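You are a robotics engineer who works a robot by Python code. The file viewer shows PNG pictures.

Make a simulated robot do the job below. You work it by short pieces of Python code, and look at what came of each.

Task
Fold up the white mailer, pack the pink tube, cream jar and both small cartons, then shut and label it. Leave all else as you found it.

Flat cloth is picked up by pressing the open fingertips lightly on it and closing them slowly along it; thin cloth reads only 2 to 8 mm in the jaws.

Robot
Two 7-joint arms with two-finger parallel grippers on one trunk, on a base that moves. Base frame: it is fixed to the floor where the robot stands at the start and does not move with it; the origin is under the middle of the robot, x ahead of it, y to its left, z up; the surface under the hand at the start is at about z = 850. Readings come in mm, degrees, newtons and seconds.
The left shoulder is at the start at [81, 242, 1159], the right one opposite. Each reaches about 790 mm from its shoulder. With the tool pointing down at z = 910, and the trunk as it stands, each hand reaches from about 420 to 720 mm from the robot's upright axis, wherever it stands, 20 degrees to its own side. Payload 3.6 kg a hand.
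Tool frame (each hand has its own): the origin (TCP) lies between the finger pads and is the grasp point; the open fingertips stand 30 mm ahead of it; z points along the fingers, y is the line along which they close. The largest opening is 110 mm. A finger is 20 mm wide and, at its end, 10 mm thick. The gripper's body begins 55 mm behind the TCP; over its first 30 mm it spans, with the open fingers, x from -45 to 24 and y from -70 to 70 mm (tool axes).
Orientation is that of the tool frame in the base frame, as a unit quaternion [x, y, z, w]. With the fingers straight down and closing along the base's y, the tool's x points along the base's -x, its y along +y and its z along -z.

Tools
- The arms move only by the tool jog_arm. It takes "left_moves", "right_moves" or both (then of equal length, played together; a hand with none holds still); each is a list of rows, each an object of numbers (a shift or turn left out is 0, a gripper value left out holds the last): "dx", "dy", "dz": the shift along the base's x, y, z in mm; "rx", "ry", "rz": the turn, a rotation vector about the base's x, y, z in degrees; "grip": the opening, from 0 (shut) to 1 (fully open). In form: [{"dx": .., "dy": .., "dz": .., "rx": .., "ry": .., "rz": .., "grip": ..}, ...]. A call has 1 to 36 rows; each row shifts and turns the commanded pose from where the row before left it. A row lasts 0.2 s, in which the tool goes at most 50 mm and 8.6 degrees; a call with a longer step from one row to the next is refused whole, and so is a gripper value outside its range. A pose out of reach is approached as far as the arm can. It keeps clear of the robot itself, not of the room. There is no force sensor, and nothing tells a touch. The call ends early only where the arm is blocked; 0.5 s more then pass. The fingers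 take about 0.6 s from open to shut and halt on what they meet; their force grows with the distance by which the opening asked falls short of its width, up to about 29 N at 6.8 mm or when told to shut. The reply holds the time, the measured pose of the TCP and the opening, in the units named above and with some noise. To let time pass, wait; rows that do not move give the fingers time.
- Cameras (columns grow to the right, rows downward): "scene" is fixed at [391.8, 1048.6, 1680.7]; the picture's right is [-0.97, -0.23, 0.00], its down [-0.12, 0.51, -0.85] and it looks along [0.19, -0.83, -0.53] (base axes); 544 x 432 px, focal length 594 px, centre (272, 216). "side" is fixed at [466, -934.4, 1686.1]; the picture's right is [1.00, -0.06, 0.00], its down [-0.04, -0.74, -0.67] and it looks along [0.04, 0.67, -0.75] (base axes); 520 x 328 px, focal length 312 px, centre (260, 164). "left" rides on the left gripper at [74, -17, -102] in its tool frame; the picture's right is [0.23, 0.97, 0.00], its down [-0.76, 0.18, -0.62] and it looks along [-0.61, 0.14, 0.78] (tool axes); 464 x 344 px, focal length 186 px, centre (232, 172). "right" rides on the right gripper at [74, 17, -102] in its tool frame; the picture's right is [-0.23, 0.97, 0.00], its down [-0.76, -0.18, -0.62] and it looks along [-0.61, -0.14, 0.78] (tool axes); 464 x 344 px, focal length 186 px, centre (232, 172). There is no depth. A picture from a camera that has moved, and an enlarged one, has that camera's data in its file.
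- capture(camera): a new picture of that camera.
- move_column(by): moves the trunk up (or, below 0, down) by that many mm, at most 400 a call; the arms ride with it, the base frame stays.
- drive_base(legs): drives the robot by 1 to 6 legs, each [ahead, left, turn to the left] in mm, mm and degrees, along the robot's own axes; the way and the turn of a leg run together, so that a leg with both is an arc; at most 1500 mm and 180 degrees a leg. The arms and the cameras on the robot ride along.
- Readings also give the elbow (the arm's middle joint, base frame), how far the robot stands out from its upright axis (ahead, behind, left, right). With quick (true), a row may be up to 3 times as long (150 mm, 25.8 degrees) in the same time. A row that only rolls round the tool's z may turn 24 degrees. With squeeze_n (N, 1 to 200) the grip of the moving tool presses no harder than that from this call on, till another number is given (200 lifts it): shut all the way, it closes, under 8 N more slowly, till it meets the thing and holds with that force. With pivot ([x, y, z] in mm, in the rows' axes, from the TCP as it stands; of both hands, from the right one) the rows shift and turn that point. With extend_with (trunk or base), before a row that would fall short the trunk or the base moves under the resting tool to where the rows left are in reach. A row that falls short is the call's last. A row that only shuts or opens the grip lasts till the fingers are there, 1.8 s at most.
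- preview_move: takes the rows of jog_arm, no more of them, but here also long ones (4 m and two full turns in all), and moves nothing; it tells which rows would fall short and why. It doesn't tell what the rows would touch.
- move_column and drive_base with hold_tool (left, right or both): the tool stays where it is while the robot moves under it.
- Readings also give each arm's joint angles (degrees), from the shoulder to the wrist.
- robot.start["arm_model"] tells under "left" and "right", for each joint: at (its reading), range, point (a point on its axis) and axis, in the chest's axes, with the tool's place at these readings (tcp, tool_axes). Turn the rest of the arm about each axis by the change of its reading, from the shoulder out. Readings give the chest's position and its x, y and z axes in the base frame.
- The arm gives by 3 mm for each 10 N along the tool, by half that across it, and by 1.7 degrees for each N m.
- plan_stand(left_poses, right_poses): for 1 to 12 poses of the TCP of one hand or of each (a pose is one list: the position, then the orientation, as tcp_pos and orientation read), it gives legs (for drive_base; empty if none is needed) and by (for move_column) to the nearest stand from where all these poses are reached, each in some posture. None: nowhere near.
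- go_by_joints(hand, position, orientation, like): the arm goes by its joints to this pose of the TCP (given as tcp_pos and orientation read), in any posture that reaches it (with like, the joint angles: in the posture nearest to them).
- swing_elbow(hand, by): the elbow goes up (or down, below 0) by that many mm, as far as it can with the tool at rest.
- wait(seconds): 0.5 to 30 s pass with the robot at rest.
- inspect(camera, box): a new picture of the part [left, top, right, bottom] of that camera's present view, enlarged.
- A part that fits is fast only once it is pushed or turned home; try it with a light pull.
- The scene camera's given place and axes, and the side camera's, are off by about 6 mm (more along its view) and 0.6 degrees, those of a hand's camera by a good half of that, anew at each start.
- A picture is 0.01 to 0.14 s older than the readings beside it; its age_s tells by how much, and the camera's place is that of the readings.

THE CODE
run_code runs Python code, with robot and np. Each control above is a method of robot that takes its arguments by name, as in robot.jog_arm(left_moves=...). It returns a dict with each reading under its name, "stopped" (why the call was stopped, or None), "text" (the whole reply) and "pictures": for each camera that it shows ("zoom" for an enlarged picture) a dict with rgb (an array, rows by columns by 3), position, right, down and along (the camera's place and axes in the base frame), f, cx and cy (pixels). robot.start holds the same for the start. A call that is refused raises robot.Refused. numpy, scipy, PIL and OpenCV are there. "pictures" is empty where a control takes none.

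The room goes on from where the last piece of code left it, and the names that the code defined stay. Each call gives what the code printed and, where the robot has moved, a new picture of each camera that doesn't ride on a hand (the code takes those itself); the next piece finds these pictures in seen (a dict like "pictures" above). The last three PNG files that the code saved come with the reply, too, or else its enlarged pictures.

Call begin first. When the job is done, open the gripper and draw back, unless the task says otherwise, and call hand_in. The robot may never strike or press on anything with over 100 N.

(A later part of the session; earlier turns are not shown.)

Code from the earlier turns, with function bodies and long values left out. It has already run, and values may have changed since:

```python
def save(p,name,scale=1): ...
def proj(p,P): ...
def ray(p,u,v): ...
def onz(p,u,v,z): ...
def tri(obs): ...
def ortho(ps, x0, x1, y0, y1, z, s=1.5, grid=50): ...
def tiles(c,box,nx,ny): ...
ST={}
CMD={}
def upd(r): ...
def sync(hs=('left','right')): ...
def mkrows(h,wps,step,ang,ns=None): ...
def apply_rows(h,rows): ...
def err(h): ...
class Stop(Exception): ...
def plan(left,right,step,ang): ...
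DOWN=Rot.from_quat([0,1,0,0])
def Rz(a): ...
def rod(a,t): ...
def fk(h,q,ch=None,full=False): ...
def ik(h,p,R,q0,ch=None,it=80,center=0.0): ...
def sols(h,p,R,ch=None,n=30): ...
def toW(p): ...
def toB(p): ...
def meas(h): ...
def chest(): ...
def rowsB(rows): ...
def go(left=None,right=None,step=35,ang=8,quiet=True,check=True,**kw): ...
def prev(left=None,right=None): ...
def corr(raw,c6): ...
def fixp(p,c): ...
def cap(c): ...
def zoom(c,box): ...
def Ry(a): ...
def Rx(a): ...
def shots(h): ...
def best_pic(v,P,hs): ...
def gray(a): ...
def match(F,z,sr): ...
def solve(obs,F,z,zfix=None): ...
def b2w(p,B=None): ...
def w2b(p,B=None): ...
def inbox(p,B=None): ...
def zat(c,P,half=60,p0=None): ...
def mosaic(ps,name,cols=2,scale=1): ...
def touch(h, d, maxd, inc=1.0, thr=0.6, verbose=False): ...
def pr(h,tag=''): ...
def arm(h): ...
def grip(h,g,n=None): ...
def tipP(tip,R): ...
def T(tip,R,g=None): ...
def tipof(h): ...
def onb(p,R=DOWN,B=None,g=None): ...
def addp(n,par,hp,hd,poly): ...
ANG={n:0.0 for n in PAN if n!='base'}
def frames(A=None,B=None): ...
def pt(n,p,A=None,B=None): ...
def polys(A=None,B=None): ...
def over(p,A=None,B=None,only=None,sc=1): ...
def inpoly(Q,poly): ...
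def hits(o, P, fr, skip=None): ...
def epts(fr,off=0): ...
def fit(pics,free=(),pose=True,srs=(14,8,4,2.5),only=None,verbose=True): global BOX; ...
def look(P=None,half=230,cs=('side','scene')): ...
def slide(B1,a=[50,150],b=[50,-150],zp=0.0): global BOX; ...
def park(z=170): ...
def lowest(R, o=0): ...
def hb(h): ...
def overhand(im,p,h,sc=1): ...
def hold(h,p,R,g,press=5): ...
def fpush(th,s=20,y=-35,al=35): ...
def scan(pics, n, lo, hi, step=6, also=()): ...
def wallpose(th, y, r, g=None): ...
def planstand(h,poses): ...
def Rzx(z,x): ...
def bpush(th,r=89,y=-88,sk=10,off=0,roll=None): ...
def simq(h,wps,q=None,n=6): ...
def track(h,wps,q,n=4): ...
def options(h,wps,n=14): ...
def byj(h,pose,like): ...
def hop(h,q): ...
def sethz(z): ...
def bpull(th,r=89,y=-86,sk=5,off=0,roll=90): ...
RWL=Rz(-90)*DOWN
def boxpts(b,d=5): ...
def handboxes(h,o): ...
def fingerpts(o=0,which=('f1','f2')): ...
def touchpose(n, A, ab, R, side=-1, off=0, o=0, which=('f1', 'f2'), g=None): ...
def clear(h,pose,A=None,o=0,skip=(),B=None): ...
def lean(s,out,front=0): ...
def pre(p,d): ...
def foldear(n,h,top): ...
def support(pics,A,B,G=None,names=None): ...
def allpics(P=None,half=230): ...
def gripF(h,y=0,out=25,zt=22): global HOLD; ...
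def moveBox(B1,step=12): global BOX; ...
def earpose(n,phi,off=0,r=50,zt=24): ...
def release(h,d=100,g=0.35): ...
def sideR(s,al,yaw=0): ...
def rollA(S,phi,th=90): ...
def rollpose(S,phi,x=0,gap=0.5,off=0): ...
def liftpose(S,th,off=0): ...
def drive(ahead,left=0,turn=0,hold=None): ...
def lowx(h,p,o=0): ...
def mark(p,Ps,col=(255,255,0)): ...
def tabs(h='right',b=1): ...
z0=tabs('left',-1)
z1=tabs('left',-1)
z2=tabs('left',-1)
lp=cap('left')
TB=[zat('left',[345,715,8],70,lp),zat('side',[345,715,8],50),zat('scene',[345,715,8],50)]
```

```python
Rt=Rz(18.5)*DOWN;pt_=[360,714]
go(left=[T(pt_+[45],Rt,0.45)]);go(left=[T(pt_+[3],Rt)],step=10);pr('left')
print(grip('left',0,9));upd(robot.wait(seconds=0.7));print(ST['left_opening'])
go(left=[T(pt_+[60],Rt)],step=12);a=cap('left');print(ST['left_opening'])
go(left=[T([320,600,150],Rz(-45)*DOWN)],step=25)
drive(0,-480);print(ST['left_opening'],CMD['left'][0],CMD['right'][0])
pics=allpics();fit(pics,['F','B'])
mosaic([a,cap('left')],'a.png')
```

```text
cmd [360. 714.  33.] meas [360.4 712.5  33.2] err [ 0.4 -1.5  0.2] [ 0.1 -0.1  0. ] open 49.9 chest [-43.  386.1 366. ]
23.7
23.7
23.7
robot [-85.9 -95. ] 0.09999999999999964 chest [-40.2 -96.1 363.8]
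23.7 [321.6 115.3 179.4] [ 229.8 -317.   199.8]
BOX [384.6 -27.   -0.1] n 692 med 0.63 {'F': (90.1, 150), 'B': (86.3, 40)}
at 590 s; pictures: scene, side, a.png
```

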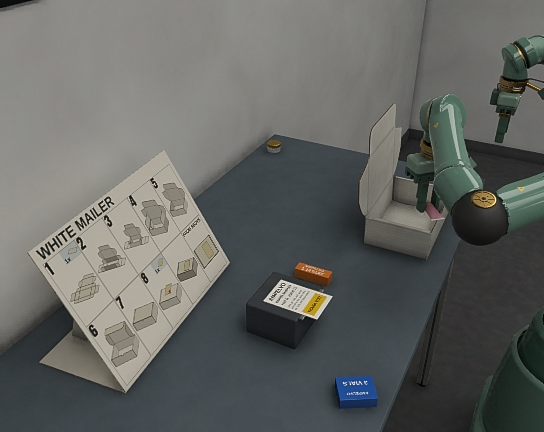

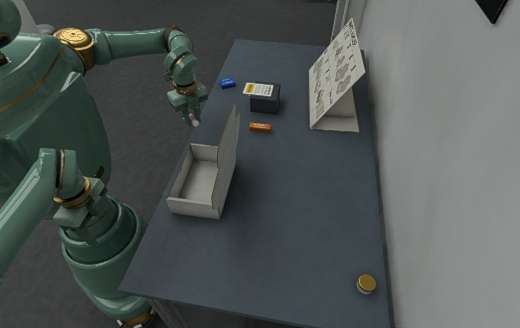

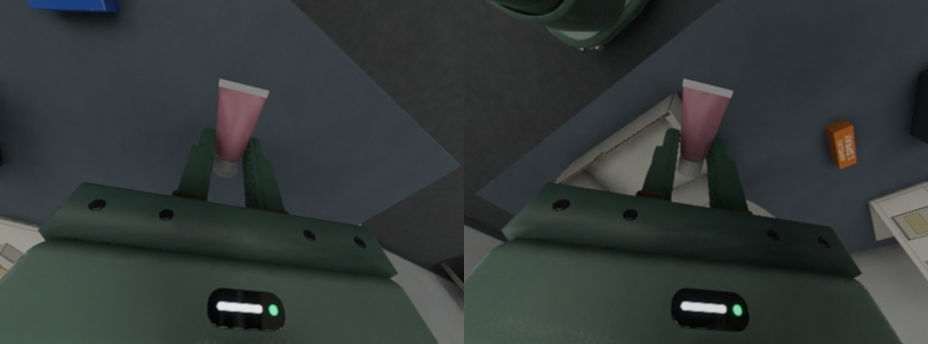

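```python
def place(h,xy,R,zt,gopen,up=125):
    go(**{h:[onb(list(xy)+[up],R)]},step=25);go(**{h:[onb(list(xy)+[zt+12],R)]},step=18);go(**{h:[onb(list(xy)+[zt],R),(None,)]},step=4);pr(h)
    grip(h,gopen);robot.wait(seconds=0.5);go(**{h:[onb(list(xy)+[zt+30],R)]},step=10);go(**{h:[onb(list(xy)+[up],R)]},step=25)
place('left',[-22,-55],RWL,6.5,0.33)
mosaic([cap('left'),zat('scene',b2w([0,0,30]),110)],'a.png')
for h in('left','right'):
  for tl in(0,30,45):
    print(h,tl,planstand(h,[T([890,-283,4],Ry(-tl)*DOWN)]).replace('\n',' '))
```

```text
cmd [362.5 -82.   36.5] meas [360.8 -82.8  34.6] err [-1.7 -0.7 -1.9] [-0.1 -0.2 -0.2] open 23.7 chest [-40.  -96.8 366.5]
left 0 legs: [[600.0, -525.0, 0.0]] by: 0.0
left 30 legs: [[150.0, -75.0, 0.0], [0.0, 0.0, -60.0]] by: -100.0
left 45 legs: [[150.0, 0.0, 0.0], [0.0, 0.0, -60.0]] by: -100.0
right 0 legs: [[600.0, -525.0, 0.0], [0.0, 0.0, 60.0]] by: 0.0
right 30 legs: [[225.0, 0.0, 0.0], [0.0, 0.0, 30.0]] by: 0.0
right 45 legs: [[150.0, 0.0, 0.0], [0.0, 0.0, 30.0]] by: -100.0
at 599 s; pictures: scene, side, a.png
```

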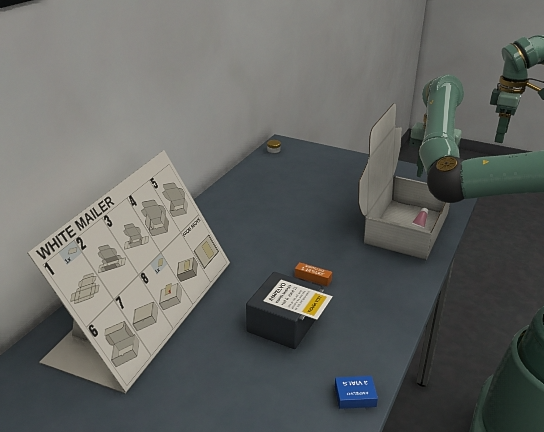

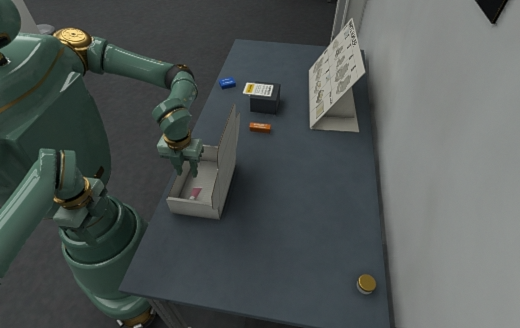

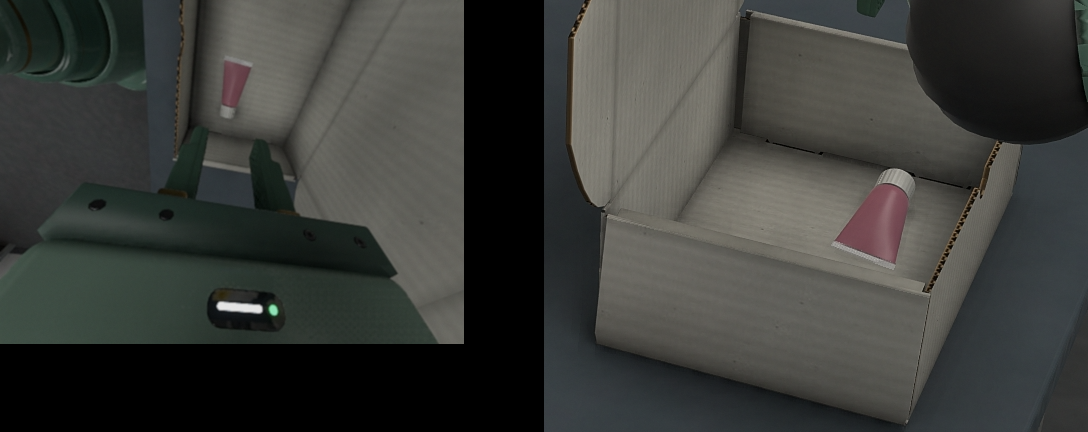

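```python
sc=cap('scene');print([onz(sc,u,v,-850) for u,v in[(470,152),(500,156),(430,145)]])
go(left=[T([300,120,160],DOWN,0.6)],right=[T([260,-380,170],Rz(-70)*Ry(-15)*DOWN,1.0)]);robot.wait(seconds=0.5)
a=cap('right')
go(right=[T([280,-330,170],DOWN)]);arm('left');arm('right');print(ST['stands out'])
mosaic([a['rgb'][::-1,::-1],zoom('scene',[380,90,544,220])],'a.png',2,1.3)
```

```text
[array([  515.6, -2471.1,  -850. ]), array([  330.5, -2498.9,  -850. ]), array([  775.8, -2459.3,  -850. ])]
left q [  89.6   54.2  -78.4  126.7  130.6 -119.8  112.5] elbow [180.4 383.7 342.4]
right q [ 126.1   56.8 -118.   131.5  127.3  -92.8   97.9] elbow [ 152.7 -585.5  447.3]
[441.0, 324.0, 545.0, 559.0]
at 606 s; pictures: scene, side, a.png
```

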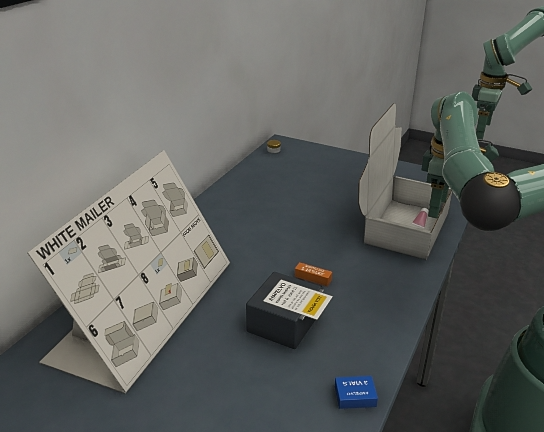

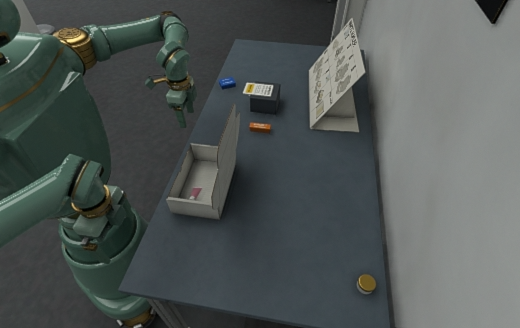

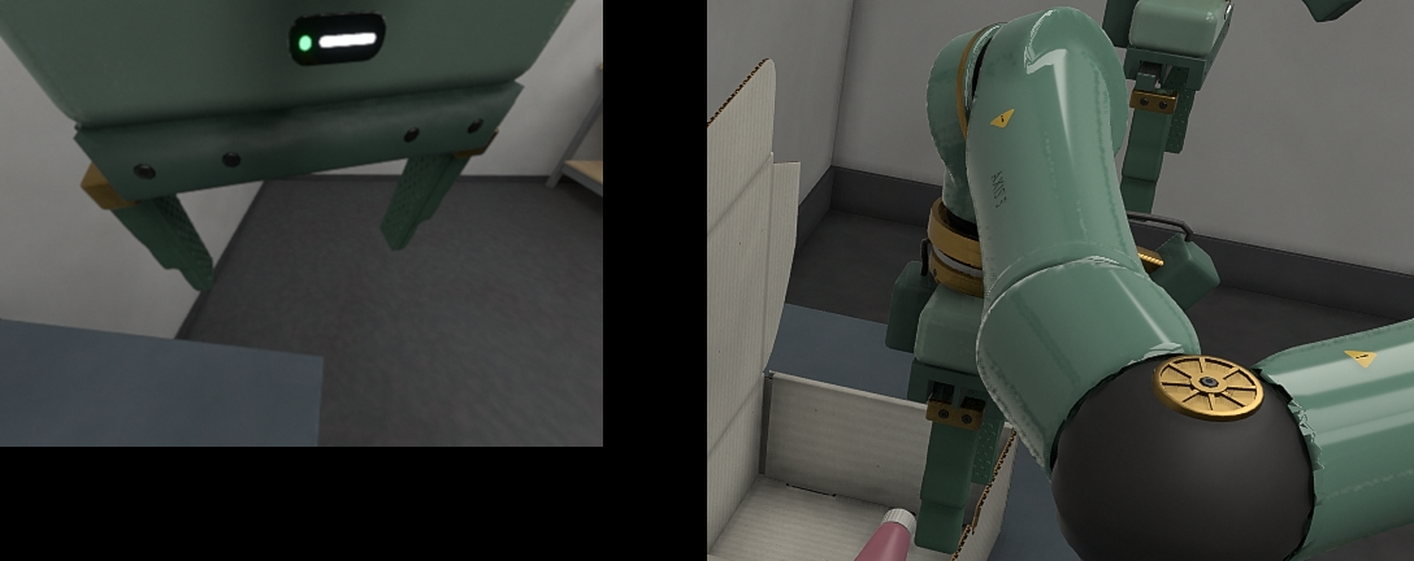

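```python
drive(-20,-690);drive(450)
RJ=Rz(15)*Ry(-20)*DOWN
go(left=[T([800,-400,140],RJ,0.7),T([860,-292,85],RJ)],step=25);arm('left');robot.wait(seconds=0.5)
lp=cap('left');jz=zat('left',[890,-282,20],50,lp)
mosaic([lp,ortho(jz,840,940,-332,-232,29,3.4,20),zat('side',[880,-282,60],120)],'a.png',3)
```

```text
robot [-102.1 -789.1] 0.1999999999999993 chest [ -57.9 -785.4  365.5]
robot [ 343.7 -782.1] 0.0 chest [ 391.5 -783.2  365.7]
left q [ 68.6  75.  -68.5  95.2  93.6 -80.5  59.7] elbow [ 506.6 -247.6  320. ]
at 619 s; pictures: scene, side, a.png
```

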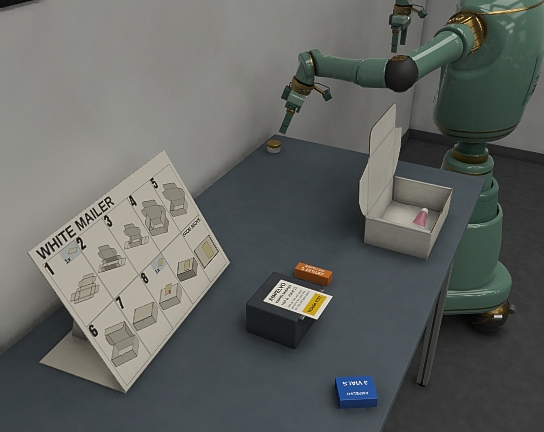

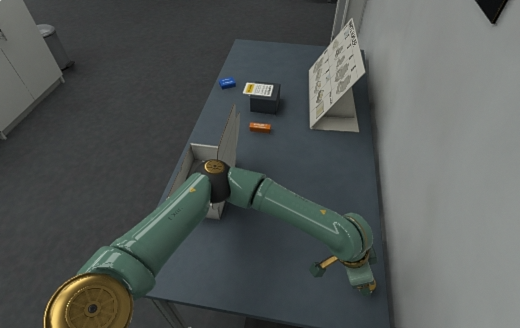

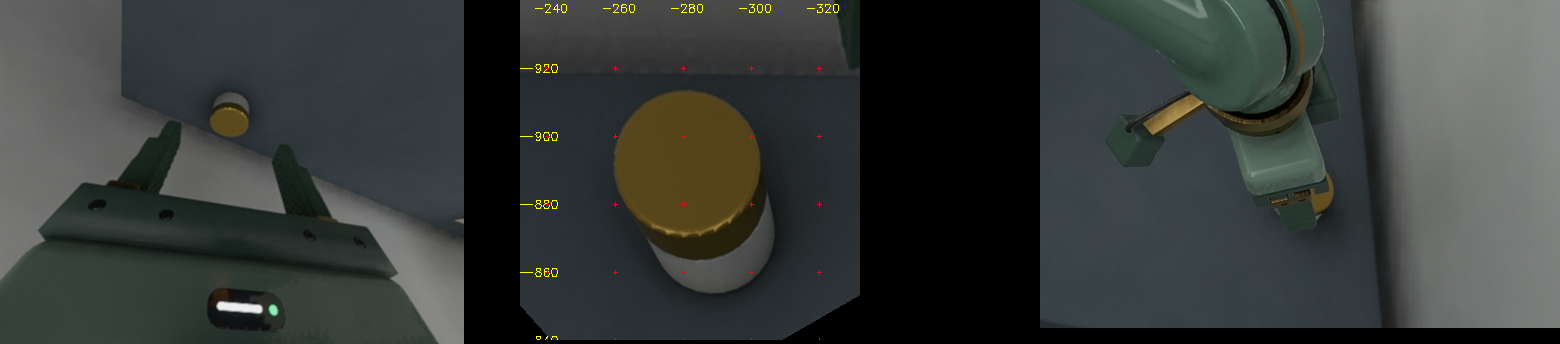

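```python
J=np.array([891,-281.5,0])+Rz(15).apply([4.5,0,0]);dJ=RJ.apply([0,0,1])
go(left=[T(J+[0,0,6.5]-dJ*45,RJ)],step=15);arm('left')
go(left=[T(J+[0,0,6.5],RJ)],step=10);pr('left');arm('left')
print(grip('left',0,20));upd(robot.wait(seconds=0.5))
go(left=[T(J+[-10,0,60],RJ)],step=12);a=cap('left')
go(left=[T([760,-520,160],Ry(-20)*DOWN)],step=25);arm('left');print(ST['left_opening'])
mosaic([a,cap('left')],'a.png')
```

```text
left q [ 65.9  70.1 -69.   87.   90.2 -75.3  55. ] elbow [ 525.4 -255.4  304.5]
 cmd [ 885.4 -283.    34.7] meas [ 884.6 -283.8   33.1] err [-0.8 -0.8 -1.6] [-0.2 -0.3 -0.1] open 76.8 chest [ 390.1 -782.9  366.6]
left q [ 62.8  64.9 -69.4  78.7  86.9 -69.3  50.4] elbow [ 540.4 -268.6  281.7]
41.8
left q [  80.2   66.2  -71.4  136.5  104.1 -109.1  102.9] elbow [ 553.1 -264.   333.1]
41.8
at 629 s; pictures: scene, side, a.png
```

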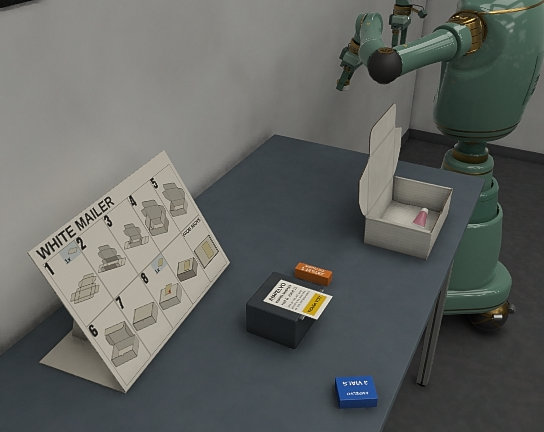

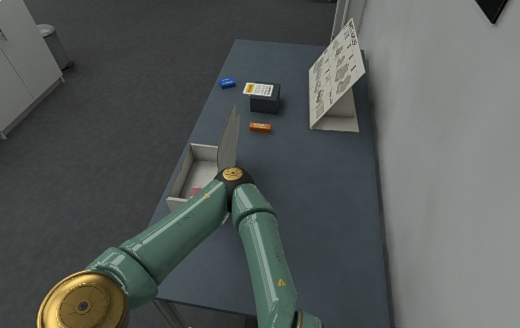

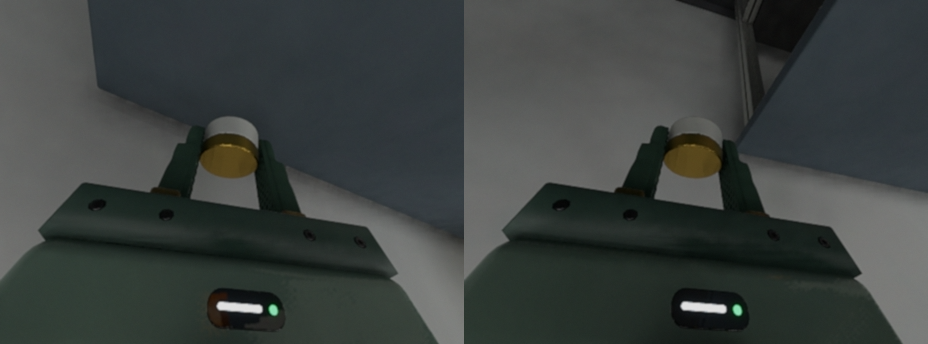

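```python
drive(0,-20);drive(-480);drive(0,640);print(CMD['left'][0],ST['left_opening'])
drive(35)
pics=allpics();fit(pics,['F','B'])
RJ2=Ry(-20)*DOWN
print(clear('left',onb([39,-60,8.5],RJ2),o=55))
place('left',[39,-60],RJ2,9,0.5,up=115)
mosaic([cap('left'),zat('scene',b2w([0,0,30]),110)],'a.png')
```

```text
robot [ 343.9 -807.5] 0.40000000000000036 chest [ 390.1 -804.8  368.4]
robot [-130.5 -807.8] 0.3000000000000007 chest [ -87.7 -805.3  368.8]
robot [-135.1 -167.8] 0.1999999999999993 chest [ -91.  -167.2  367.4]
[269.   93.9 187.1] 41.8
robot [ -97.8 -169. ] 0.5 chest [ -57.  -168.2  367.4]
BOX [384.3 -27.1   0.1] n 792 med 0.66 {'F': (90.2, 138), 'B': (86.2, 40)}
{'f1': (2, 'base'), 'f2': (2, 'base'), 'body': (4, 'iR'), 'cam': (19, 'F'), 'zmin': 80}
 cmd [413.1 -87.   37.2] meas [415.5 -86.9  37. ] err [ 2.4  0.2 -0.2] [0.1 0.1 0.1] open 41.8 chest [ -55.3 -167.8  367.1]
at 646 s; pictures: scene, side, a.png
```

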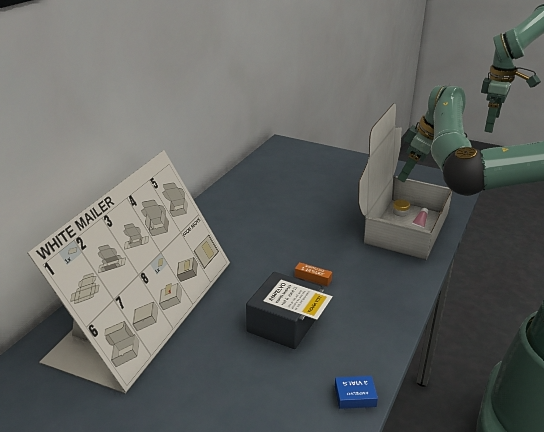

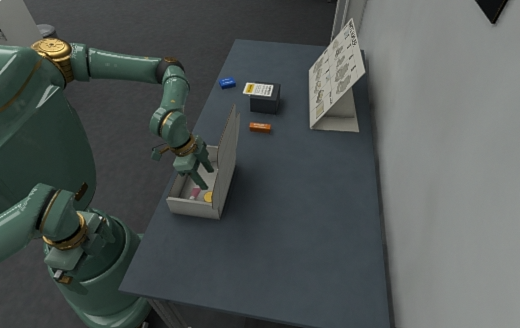

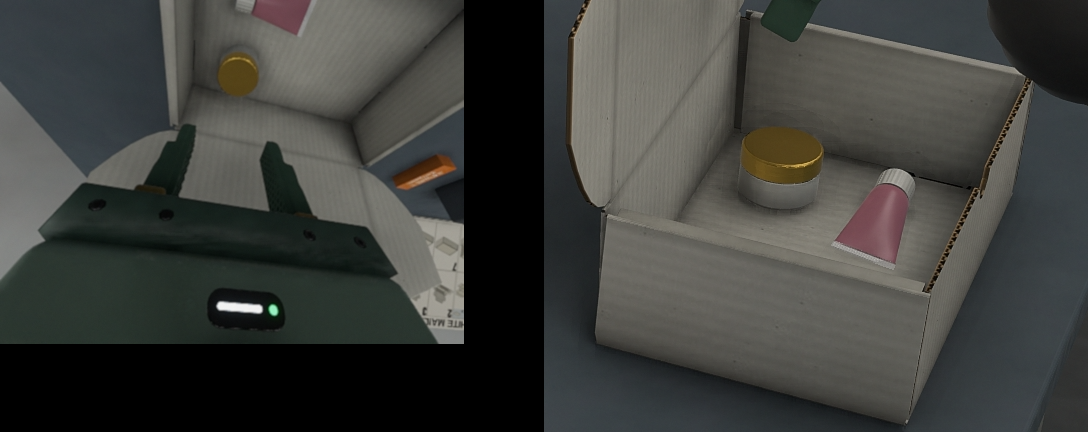

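```python
go(left=[T([320,100,150],DOWN,0.75)])
drive(0,250);drive(30)
go(left=[T([321,559,90],Rz(30)*DOWN)]);robot.wait(seconds=0.5)
lp=cap('left')
mosaic([ortho(zat('left',[321,559,20],70,lp),260,380,500,620,22,3,20),ortho(zat('side',[519,278,20],70),460,580,220,340,26,3,20)],'a.png')
```

```text
robot [-102.9   81.3] 0.40000000000000036 chest [-57.4  81.1 367.6]
robot [-71.5  81.8] 0.09999999999999964 chest [-27.6  82.2 367.7]
at 654 s; pictures: scene, side, a.png
```

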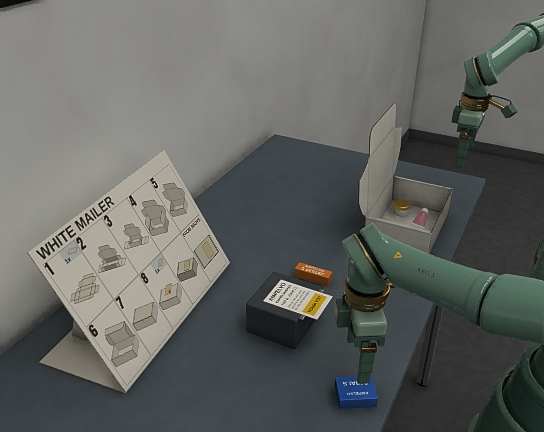

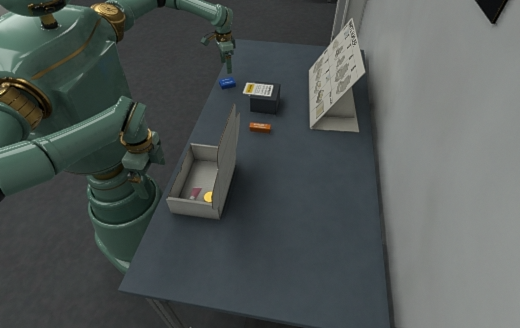

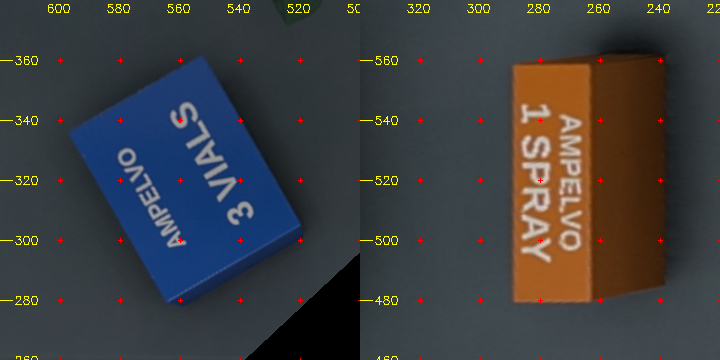

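```python
go(right=[T([270,-230,170],DOWN)])
Rb=Rz(30)*DOWN
go(left=[T([320.5,558.5,4],Rb)],step=15);print(grip('left',0,14));robot.wait(seconds=0.3)
go(left=[T([320.5,558.5,125],Rb)],step=20);go(left=[T([320,300,125],DOWN),T([350,120,125],DOWN)],step=25)
place('left',[10,61],DOWN,7.5,0.54)
a=cap('left')
go(left=[T([360,230,120],DOWN,0.45),T([519,276,90],DOWN)]);go(left=[T([519,276,6],DOWN)],step=15);print(grip('left',0,14));robot.wait(seconds=0.3)
go(left=[T([519,276,70],DOWN)],step=20);go(left=[T([380,250,125],DOWN),T([370,100,125],DOWN)],step=25)
place('left',[10,2],DOWN,9.5,0.30)
mosaic([a,cap('left'),zat('scene',b2w([0,0,30]),110)],'a.png',3)
```

```text
51.6
Traceback (most recent call last):
  File "code90", line 3, in <module>
    go(left=[T([320.5,558.5,4],Rb)],step=15);print(grip('left',0,14));robot.wait(seconds=0.3)
                                                                      ~~~~~~~~~~^^^^^^^^^^^^^
Refused: 0.3 is not a number from 0.5 to 30
at 658 s; pictures: scene, side
```

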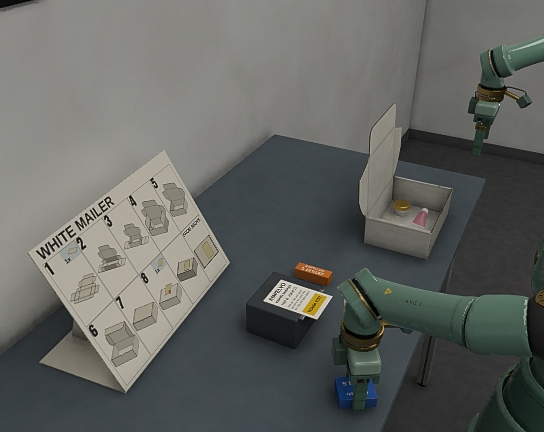

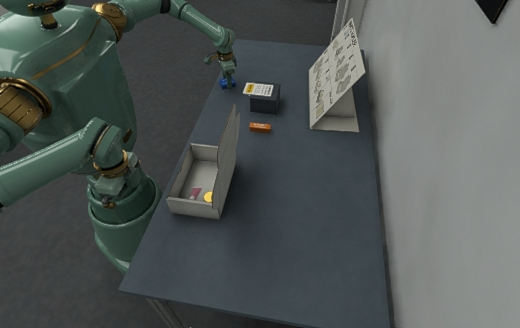

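```python
go(left=[T([320.5,558.5,125],Rb)],step=20);go(left=[T([320,300,125],DOWN),T([350,120,125],DOWN)],step=25)
place('left',[10,61],DOWN,7.5,0.54)
a=cap('left')
go(left=[T([360,250,120],DOWN,0.45),T([519,276,90],DOWN)]);go(left=[T([519,276,6],DOWN)],step=15);print(grip('left',0,14));robot.wait(seconds=0.5)
go(left=[T([519,276,70],DOWN)],step=20);go(left=[T([380,260,125],DOWN),T([370,100,125],DOWN)],step=25)
place('left',[10,2],DOWN,9.5,0.30)
mosaic([a,cap('left'),zat('scene',b2w([0,0,30]),110)],'a.png',3)
```

```text
cmd [394.2  34.   37.5] meas [395.7  33.1  38.9] err [ 1.5 -0.9  1.4] [ 0.1  0.1 -0. ] open 51.6 chest [-27.8  81.4 367.5]
25.1
 cmd [394.3 -25.   39.5] meas [396.  -24.7  39.4] err [ 1.7  0.3 -0.1] [ 0.2  0.  -0.3] open 25.1 chest [-27.4  81.4 367.5]
at 690 s; pictures: scene, side, a.png
```

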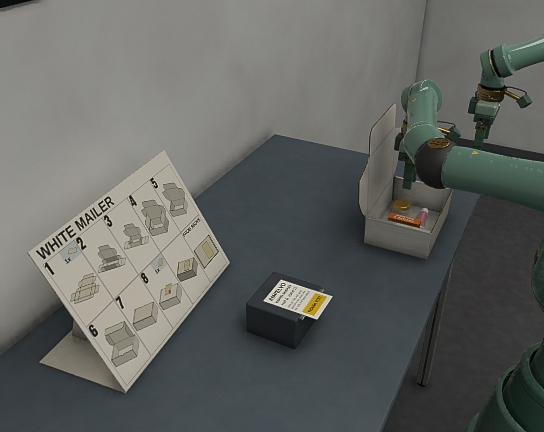

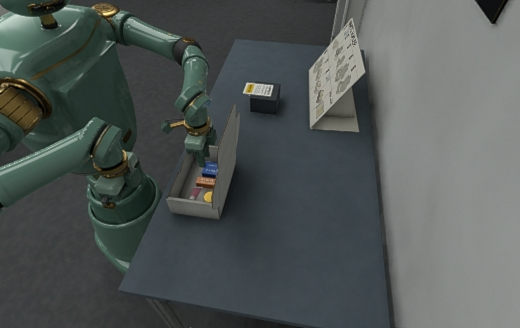

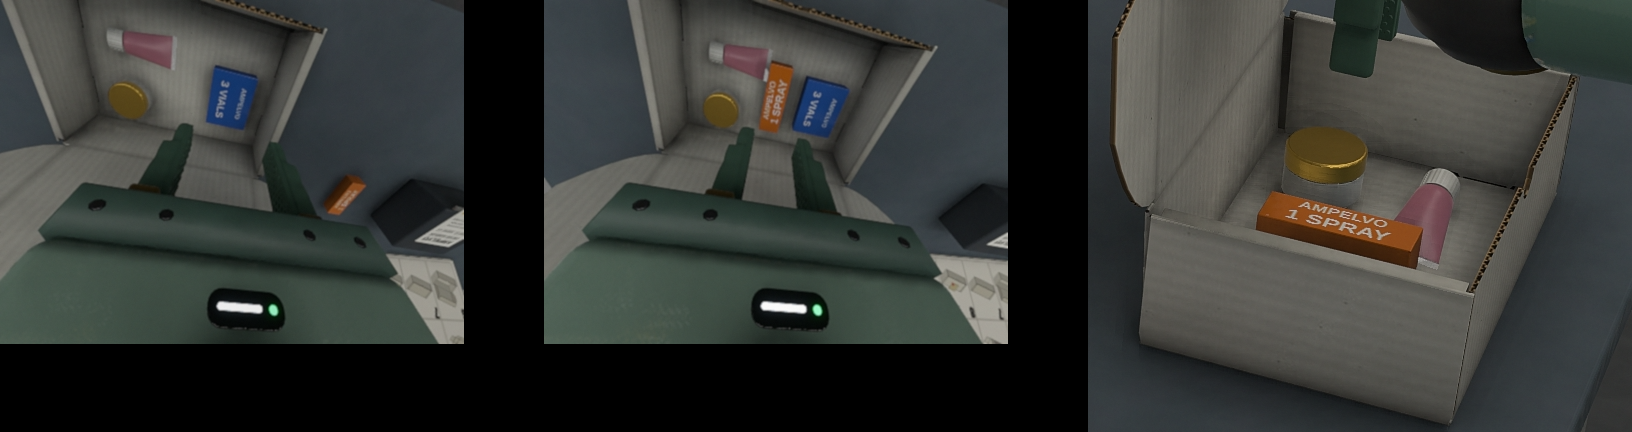

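```python
go(left=[T([300,200,170],DOWN,0.0)],right=[T([270,-200,170],DOWN,0.35)]);grip('left',0,200)
drive(15,-108)
upd(robot.move_column(by=100));sync();print(chest()[0],CMD['left'][0],CMD['right'][0])
pics=allpics(b2w([40,0,140]));fit(pics,['F','B','lid','tuck','fL','fR'])
def panelgrip(h,n,ab,A=None,out=0,g=None,back=0):
    # jaws across panel n, tool pointing along the panel towards the base, tips at flat point ab
    Rp,t=frames(A)[n];s=1 if h=='left' else -1;o=np.radians(out)
    z=Rp@[-np.cos(o),-s*np.sin(o),0];R=Rzx(z,Rp@[0,s,0])
    return T(Rp@np.array([ab[0],ab[1],1.5])+t-z*back,R,g)
def flappose(S,phi,off=0,r=45):
    s=1 if S=='L' else -1;R=lean(s,np.interp(phi,[0,135],[62,55]),np.interp(phi,[0,60,135],[0,0,12]))
    return touchpose('f'+S,{'f'+S:phi},(238,s*(108+r)),R,-1,off)
def hh(pl,ol,pr_,or_):
    from scipy.spatial import cKDTree
    A=np.vstack([pl[1].apply(boxpts(b,8))+pl[0] for bs in handboxes('left',ol).values() for b in bs]);B=np.vstack([pr_[1].apply(boxpts(b,8))+pr_[0] for bs in handboxes('right',or_).values() for b in bs])
    return round(cKDTree(A).query(B)[0].min())
pg=panelgrip('right','lid',(287,0),out=8)
print(pg[0],clear('right',pg,o=3,skip=['lid','tuck']));options('right',[panelgrip('right','lid',(287,0),out=8,back=100),pg])
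for phi in(0,45,90,135):
    p=flappose('L',phi);print(phi,w2b(p[0]+p[1].apply([0,0,30])),clear('left',p,{'fL':phi},0,['fL']),hh(p,0,pg,3))
options('left',[flappose('L',a) for a in(0,60,135)]);arm('left');arm('right')
```

```text
robot [-54.  -27.2] 0.3000000000000007 chest [-12.9 -25.6 369.6]
[-35.9 -26.7 470.5] [315.8  91.7 298.6] [ 287.  -307.9  297.5]
BOX [384.6 -27.    0.1] n 871 med 0.72 {'F': (89.8, 188), 'B': (86.2, 41), 'lid': (-0.1, 4), 'tuck': (0.0, 96), 'fL': (-0.1, 51), 'fR': (0.6, 64)}
[476.9 -31.1 241.7] {'f1': (95, 'fR'), 'f2': (95, 'fR'), 'body': (1, 'tuck'), 'cam': (32, 'tuck'), 'zmin': 288}
  q0 [ 105.    7. -100.   59. -100.  103.  109.] q1 [  94.    6. -100.   60. -104.   93.  115.] marg 29 elb [ 293. -277.  527.] [ 298. -271.  468.]
  q0 [  93.    7.  -77.   59.  132. -120.    4.] q1 [  82.    6.  -77.   60.  118. -110.   -1.] marg 29 elb [ 298. -276.  475.] [ 293. -270.  414.]
0 [ 99.7 153.  162.3] {'f1': (40, 'lid'), 'f2': (38, 'lid'), 'body': (53, 'fL'), 'cam': (116, 'fL'), 'zmin': 131} 145
45 [ 64.  148.7 164.7] {'f1': (36, 'lid'), 'f2': (41, 'lid'), 'body': (64, 'fL'), 'cam': (130, 'fL'), 'zmin': 139} 140
90 [ 42.  114.9 166.2] {'f1': (34, 'lid'), 'f2': (44, 'lid'), 'body': (65, 'lid'), 'cam': (140, 'fL'), 'zmin': 144} 110
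135 [ 47.5  83.8 165.8] {'f1': (26, 'lid'), 'f2': (36, 'lid'), 'body': (35, 'tuck'), 'cam': (116, 'fL'), 'zmin': 146} 82
  q0 [ 59.  37. -65.  59. -74.  82.  65.] q1 [ 56.  44. -69.  91. -84.  53.  92.] marg 53 elb [209. 382. 331.] [180. 414. 330.]
  q0 [  43.   20.  -15.   59.  123. -111.  -48.] q1 [ 30.  23. -22.  91. 106. -92. -44.] marg 41 elb [194. 316. 262.] [139. 327. 222.]
  q0 [  90.   32. -134.   59. -148.  -70. -101.] q1 [ 103.   34. -141.   91. -149.  -31. -131.] marg 6 elb [255. 366. 436.] [251. 375. 491.]
  q0 [ 49.  -7.  38.  59. 140. 159.  11.] q1 [ 31. -18.  24.  91. 149. 152.  20.] marg 1 elb [222. 197. 269.] [146. 131. 216.]
left q [ 110.9   33.7 -106.3  118.8  127.8  -92.7  109.1] elbow [246.  368.9 547.5]
right q [ 107.1   68.7 -101.7  130.6  128.7 -106.6   95.5] elbow [ 124.1 -546.3  498.2]
at 696 s; pictures: scene, side, 1363_zoom.png, 1365_zoom.png
```

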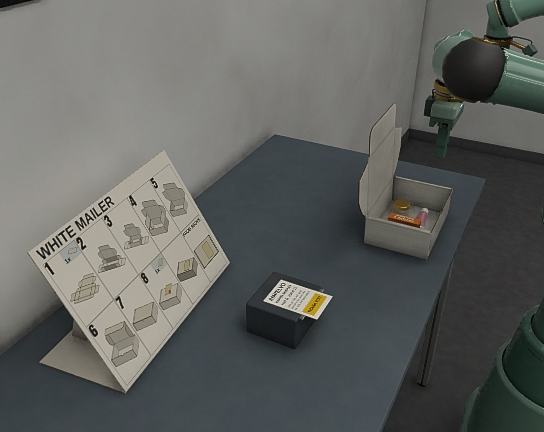

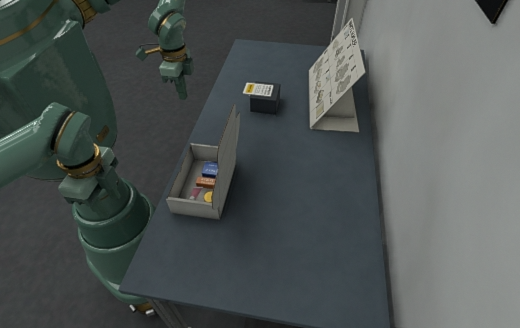

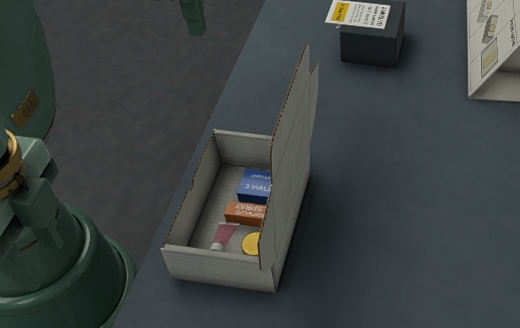

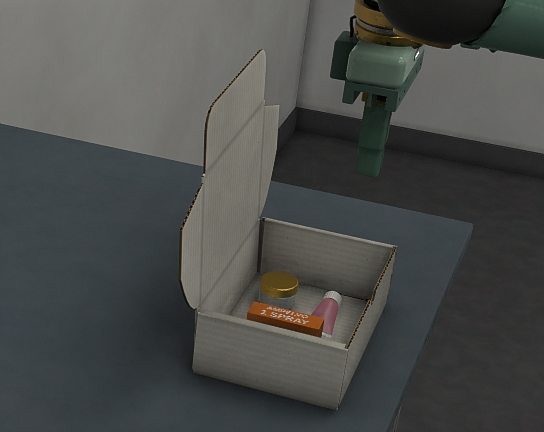

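```python
ANG.update(lid=0,tuck=0,fL=0,fR=0)
def griptop(h):
    s=1 if h=='left' else -1
    p1=panelgrip(h,'lid',(290,0),out=8,back=105,g=0.35)
    go(**{h:[(p1[0]+[-110,s*110,10],Rz(-s*50)*DOWN,0.35),p1]});go(**{h:[panelgrip(h,'lid',(290,0),out=8)]},step=15)
    go(**{h:[(None,None,0.2),(None,None,0.08)]});print('grip',grip(h,0,200));pr(h);arm(h)
go(left=[T([330,200,200],lean(1,25),0)]);arm('left')
griptop('right')
upd(robot.swing_elbow(hand='left',by=-150));sync(['left']);arm('left')
p=flappose('L',0,10)
w=[pre(p,[-90,60,20]),pre(p,[0,55,15]),p]
print(prev(left=w+[flappose('L',a) for a in(45,90,135)]))
```

```text
left q [ 79.4  67.5 -87.2 117.1 120.2 -76.6 -23.8] elbow [123.6 490.3 434.7]
grip 2.6
 cmd [476.9 -31.1 244.7] meas [475.8 -30.9 246.2] err [-1.   0.3  1.5] [0.1 0.1 0. ] open 2.6 chest [-34.6 -25.8 470. ]
right q [  82.     6.1  -76.5   61.   118.1 -110.5   -0.3] elbow [ 292.6 -270.5  417.5]
left q [  30.5   47.7  -21.7  117.2  122.7 -122.8   -3.1] elbow [104.7 439.1 286.9]
every row is in reach
at 707 s; pictures: scene, side
```

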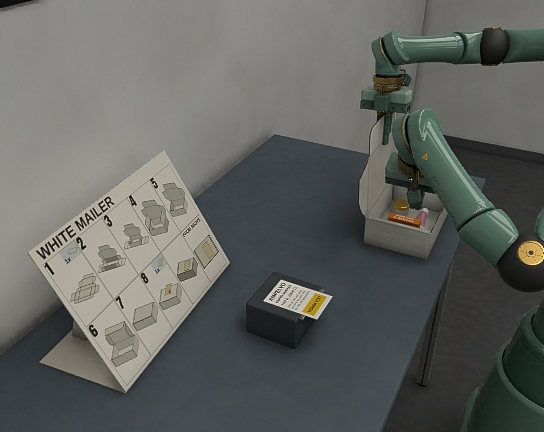

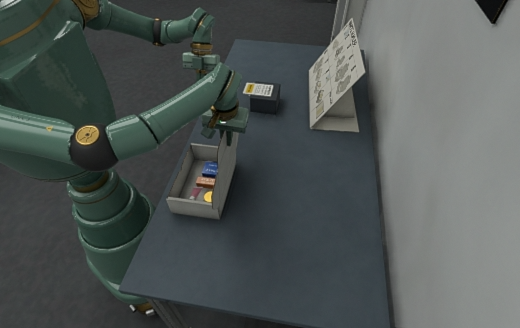

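```python
def lidpics(): return allpics(b2w([40,0,150]),170)
def foldflap(S,h,top):
    n='f'+S
    go(**{h:[flappose(S,a) for a in(0,15,30,45,60,75,90,105,120,132,top)]+[(None,)]*2},step=10,ang=5);pr(h)
    pics=lidpics();scan(pics,n,top-25,top+5);fit(pics,['B','lid',n]);a=over(pics[2 if S=='L' else 3])
    go(**{h:[flappose(S,a) for a in(120,100,85,70)]},step=12,ang=5)
    pics=lidpics();scan(pics,n,70,115);fit(pics,['B','lid',n])
    mosaic([a,over(pics[2 if S=='L' else 3]),over(pics[0]),over(pics[1])],'a.png');return pics
go(left=w,step=25);arm('left')
pics=foldflap('L','left',143)
```

```text
left q [  45.5   16.9  -10.8   54.5  120.3 -115.4  -47.7] elbow [203.1 303.2 267.2]
 cmd [432.1  76.2 182.4] meas [431.1  77.9 182. ] err [-0.9  1.7 -0.4] [ 0.3 -0.3  0.1] open 0.1 chest [-35.1 -26.4 470.2]
BOX [379.4 -27.6   0.6] n 400 med 0.58 {'B': (86.2, 42), 'lid': (-1.7, 15), 'fL': (139.0, 23)}
BOX [381.8 -24.2   0.2] n 456 med 0.79 {'B': (86.4, 41), 'lid': (-0.9, 19), 'fL': (94.8, 34)}
at 716 s; pictures: scene, side, a.png
```

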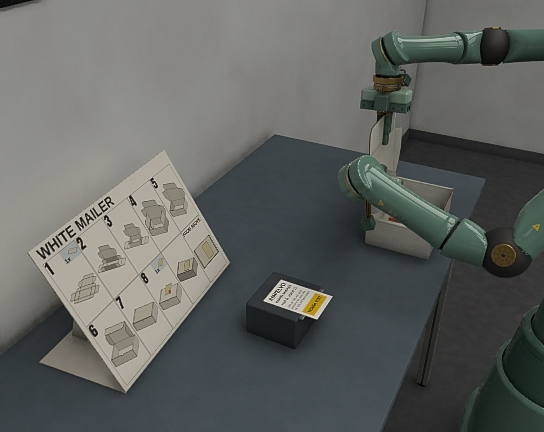

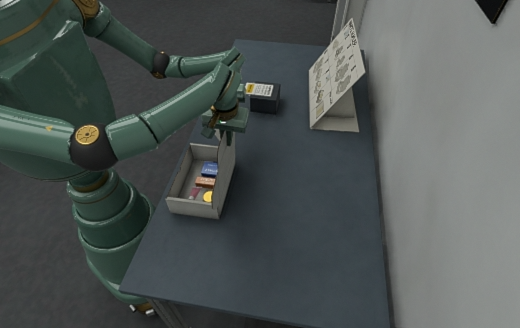

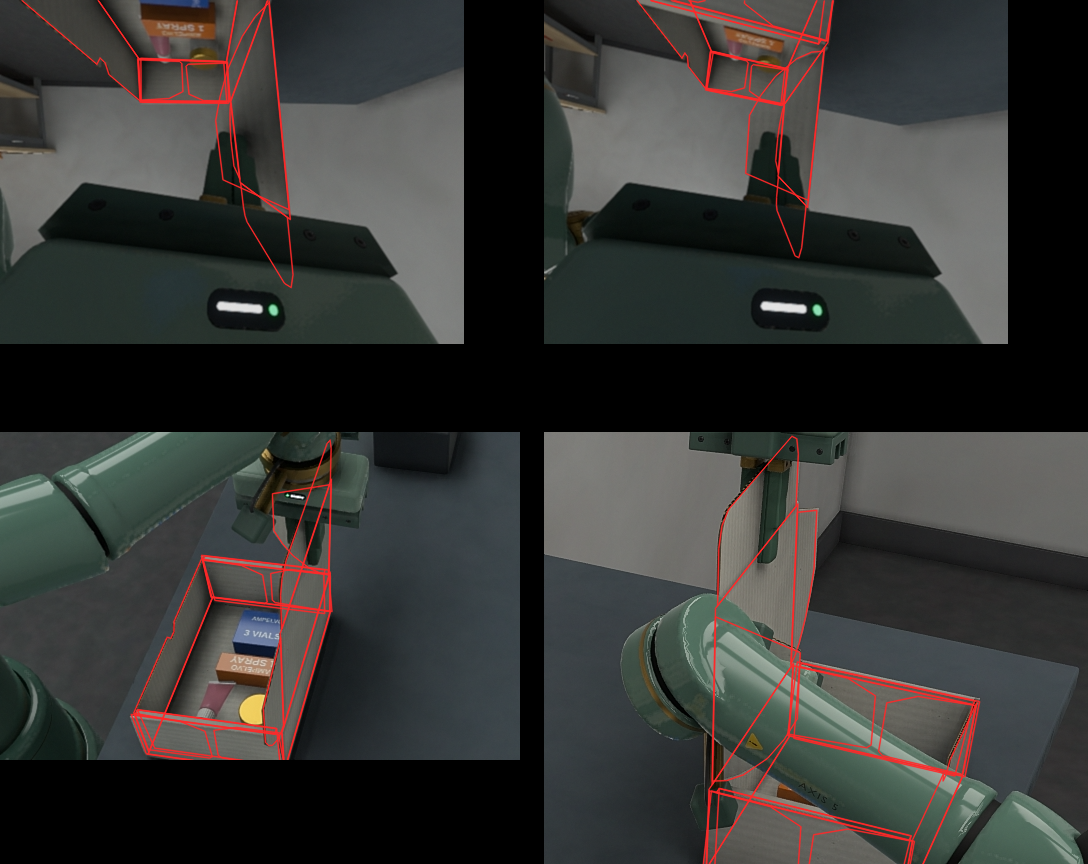

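```python
go(left=[(CMD['left'][0]+[-30,50,20],),T([330,200,230],lean(1,15))])
release('right',105,0.35);go(right=[(CMD['right'][0]+[-120,-130,0],),T([330,-250,200],lean(-1,25),0)]);arm('right')
pics=lidpics();fit(pics,['B','lid','tuck','fL','fR']);ANG['tuck']=0
griptop('left')
upd(robot.swing_elbow(hand='right',by=-150));sync(['right']);arm('right')
pics=lidpics();fit(pics,['B','lid'])
p=flappose('R',0,10)
go(right=[pre(p,[-90,-60,20]),pre(p,[0,-55,15]),p],step=25);arm('right')
pics=foldflap('R','right',143)
```

```text
right q [ 55.8  65.2 -59.3 117.9 118.4 -89.2 -17.3] elbow [ 119.1 -539.9  390.7]
BOX [382.6 -26.2  -0. ] n 748 med 0.9 {'B': (85.9, 41), 'lid': (0.1, 45), 'tuck': (-0.3, 81), 'fL': (101.6, 53), 'fR': (1.5, 45)}
grip 2.8
 cmd [475.8 -22.1 244.6] meas [475.  -23.4 244.5] err [-0.7 -1.3 -0.1] [ 0.3  0.  -0. ] open 2.8 chest [-35.4 -26.6 468.9]
left q [  71.5   -0.2  -54.3   59.8  107.3 -130.     6.2] elbow [278.7 191.6 369. ]
right q [  24.8   35.    -8.8  118.3  131.6 -148.1   11.7] elbow [ 110.6 -444.   241. ]
BOX [383.3 -26.6   0.1] n 599 med 0.68 {'B': (85.4, 42), 'lid': (0.9, 18)}
right q [  44.4    6.9   11.1   56.1  109.5 -133.   -40.1] elbow [ 210.4 -312.9  259.7]
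 cmd [ 431.8 -129.7  182.2] meas [ 430.6 -132.9  181.8] err [-1.2 -3.2 -0.4] [-0.7  0.1 -0. ] open 0.0 chest [-36.1 -26.1 469.4]
BOX [377.9 -22.7  -1.1] n 508 med 0.77 {'B': (85.3, 40), 'lid': (-0.9, 22), 'fR': (138.1, 51)}
BOX [380.1 -23.1  -0.4] n 606 med 0.77 {'B': (85.3, 44), 'lid': (0.2, 22), 'fR': (89.3, 80)}
at 741 s; pictures: scene, side, a.png
```

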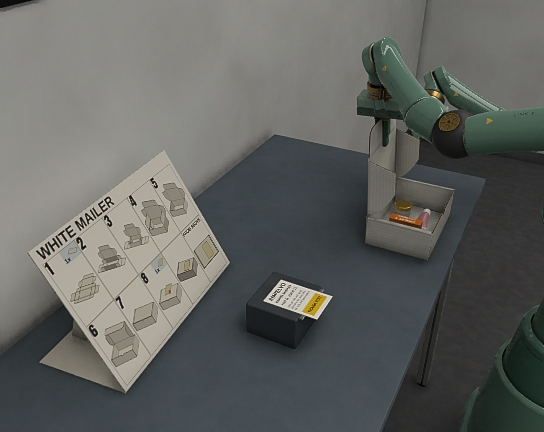

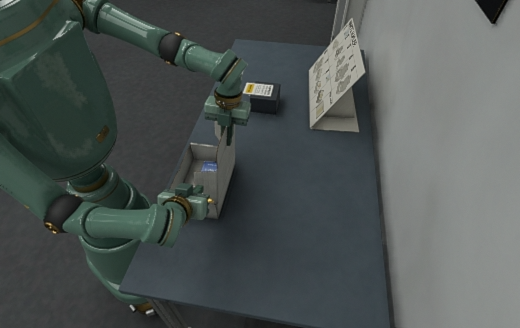

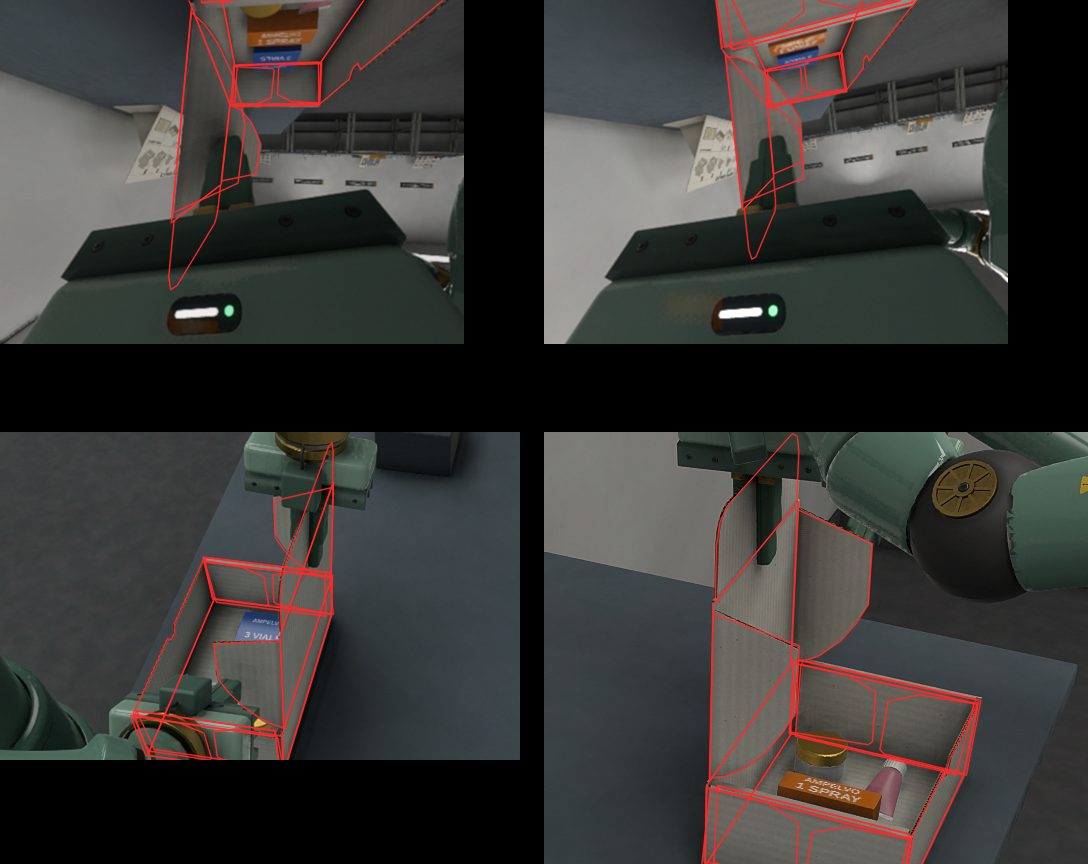

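```python
go(right=[flappose('R',a) for a in(90,110,125,138,149)]+[(None,)]*2,step=10,ang=5)
pics=lidpics();scan(pics,'fR',130,155);fit(pics,['B','lid','fR'])
go(right=[flappose('R',a) for a in(120,100,85,70)],step=12,ang=5)
go(right=[(CMD['right'][0]+[-30,-50,20],),T([290,-200,200],lean(-1,20),0.35)])
go(right=[T([330,-90,150],Rz(25)*Ry(-30)*DOWN,1.0)])
pics=lidpics();scan(pics,'fR',80,115);scan(pics,'fL',80,115);fit(pics,['F','B','lid','fR','fL'])
mosaic([over(p) for p in pics],'a.png')
```

```text
BOX [383.5 -24.8  -0.6] n 513 med 0.83 {'B': (85.2, 39), 'lid': (1.0, 32), 'fR': (140.3, 34)}
BOX [382.8 -24.4  -0.4] n 678 med 0.76 {'F': (90.1, 137), 'B': (86.1, 44), 'lid': (-0.1, 13), 'fR': (97.8, 93), 'fL': (114.9, 41)}
at 749 s; pictures: scene, side, a.png
```

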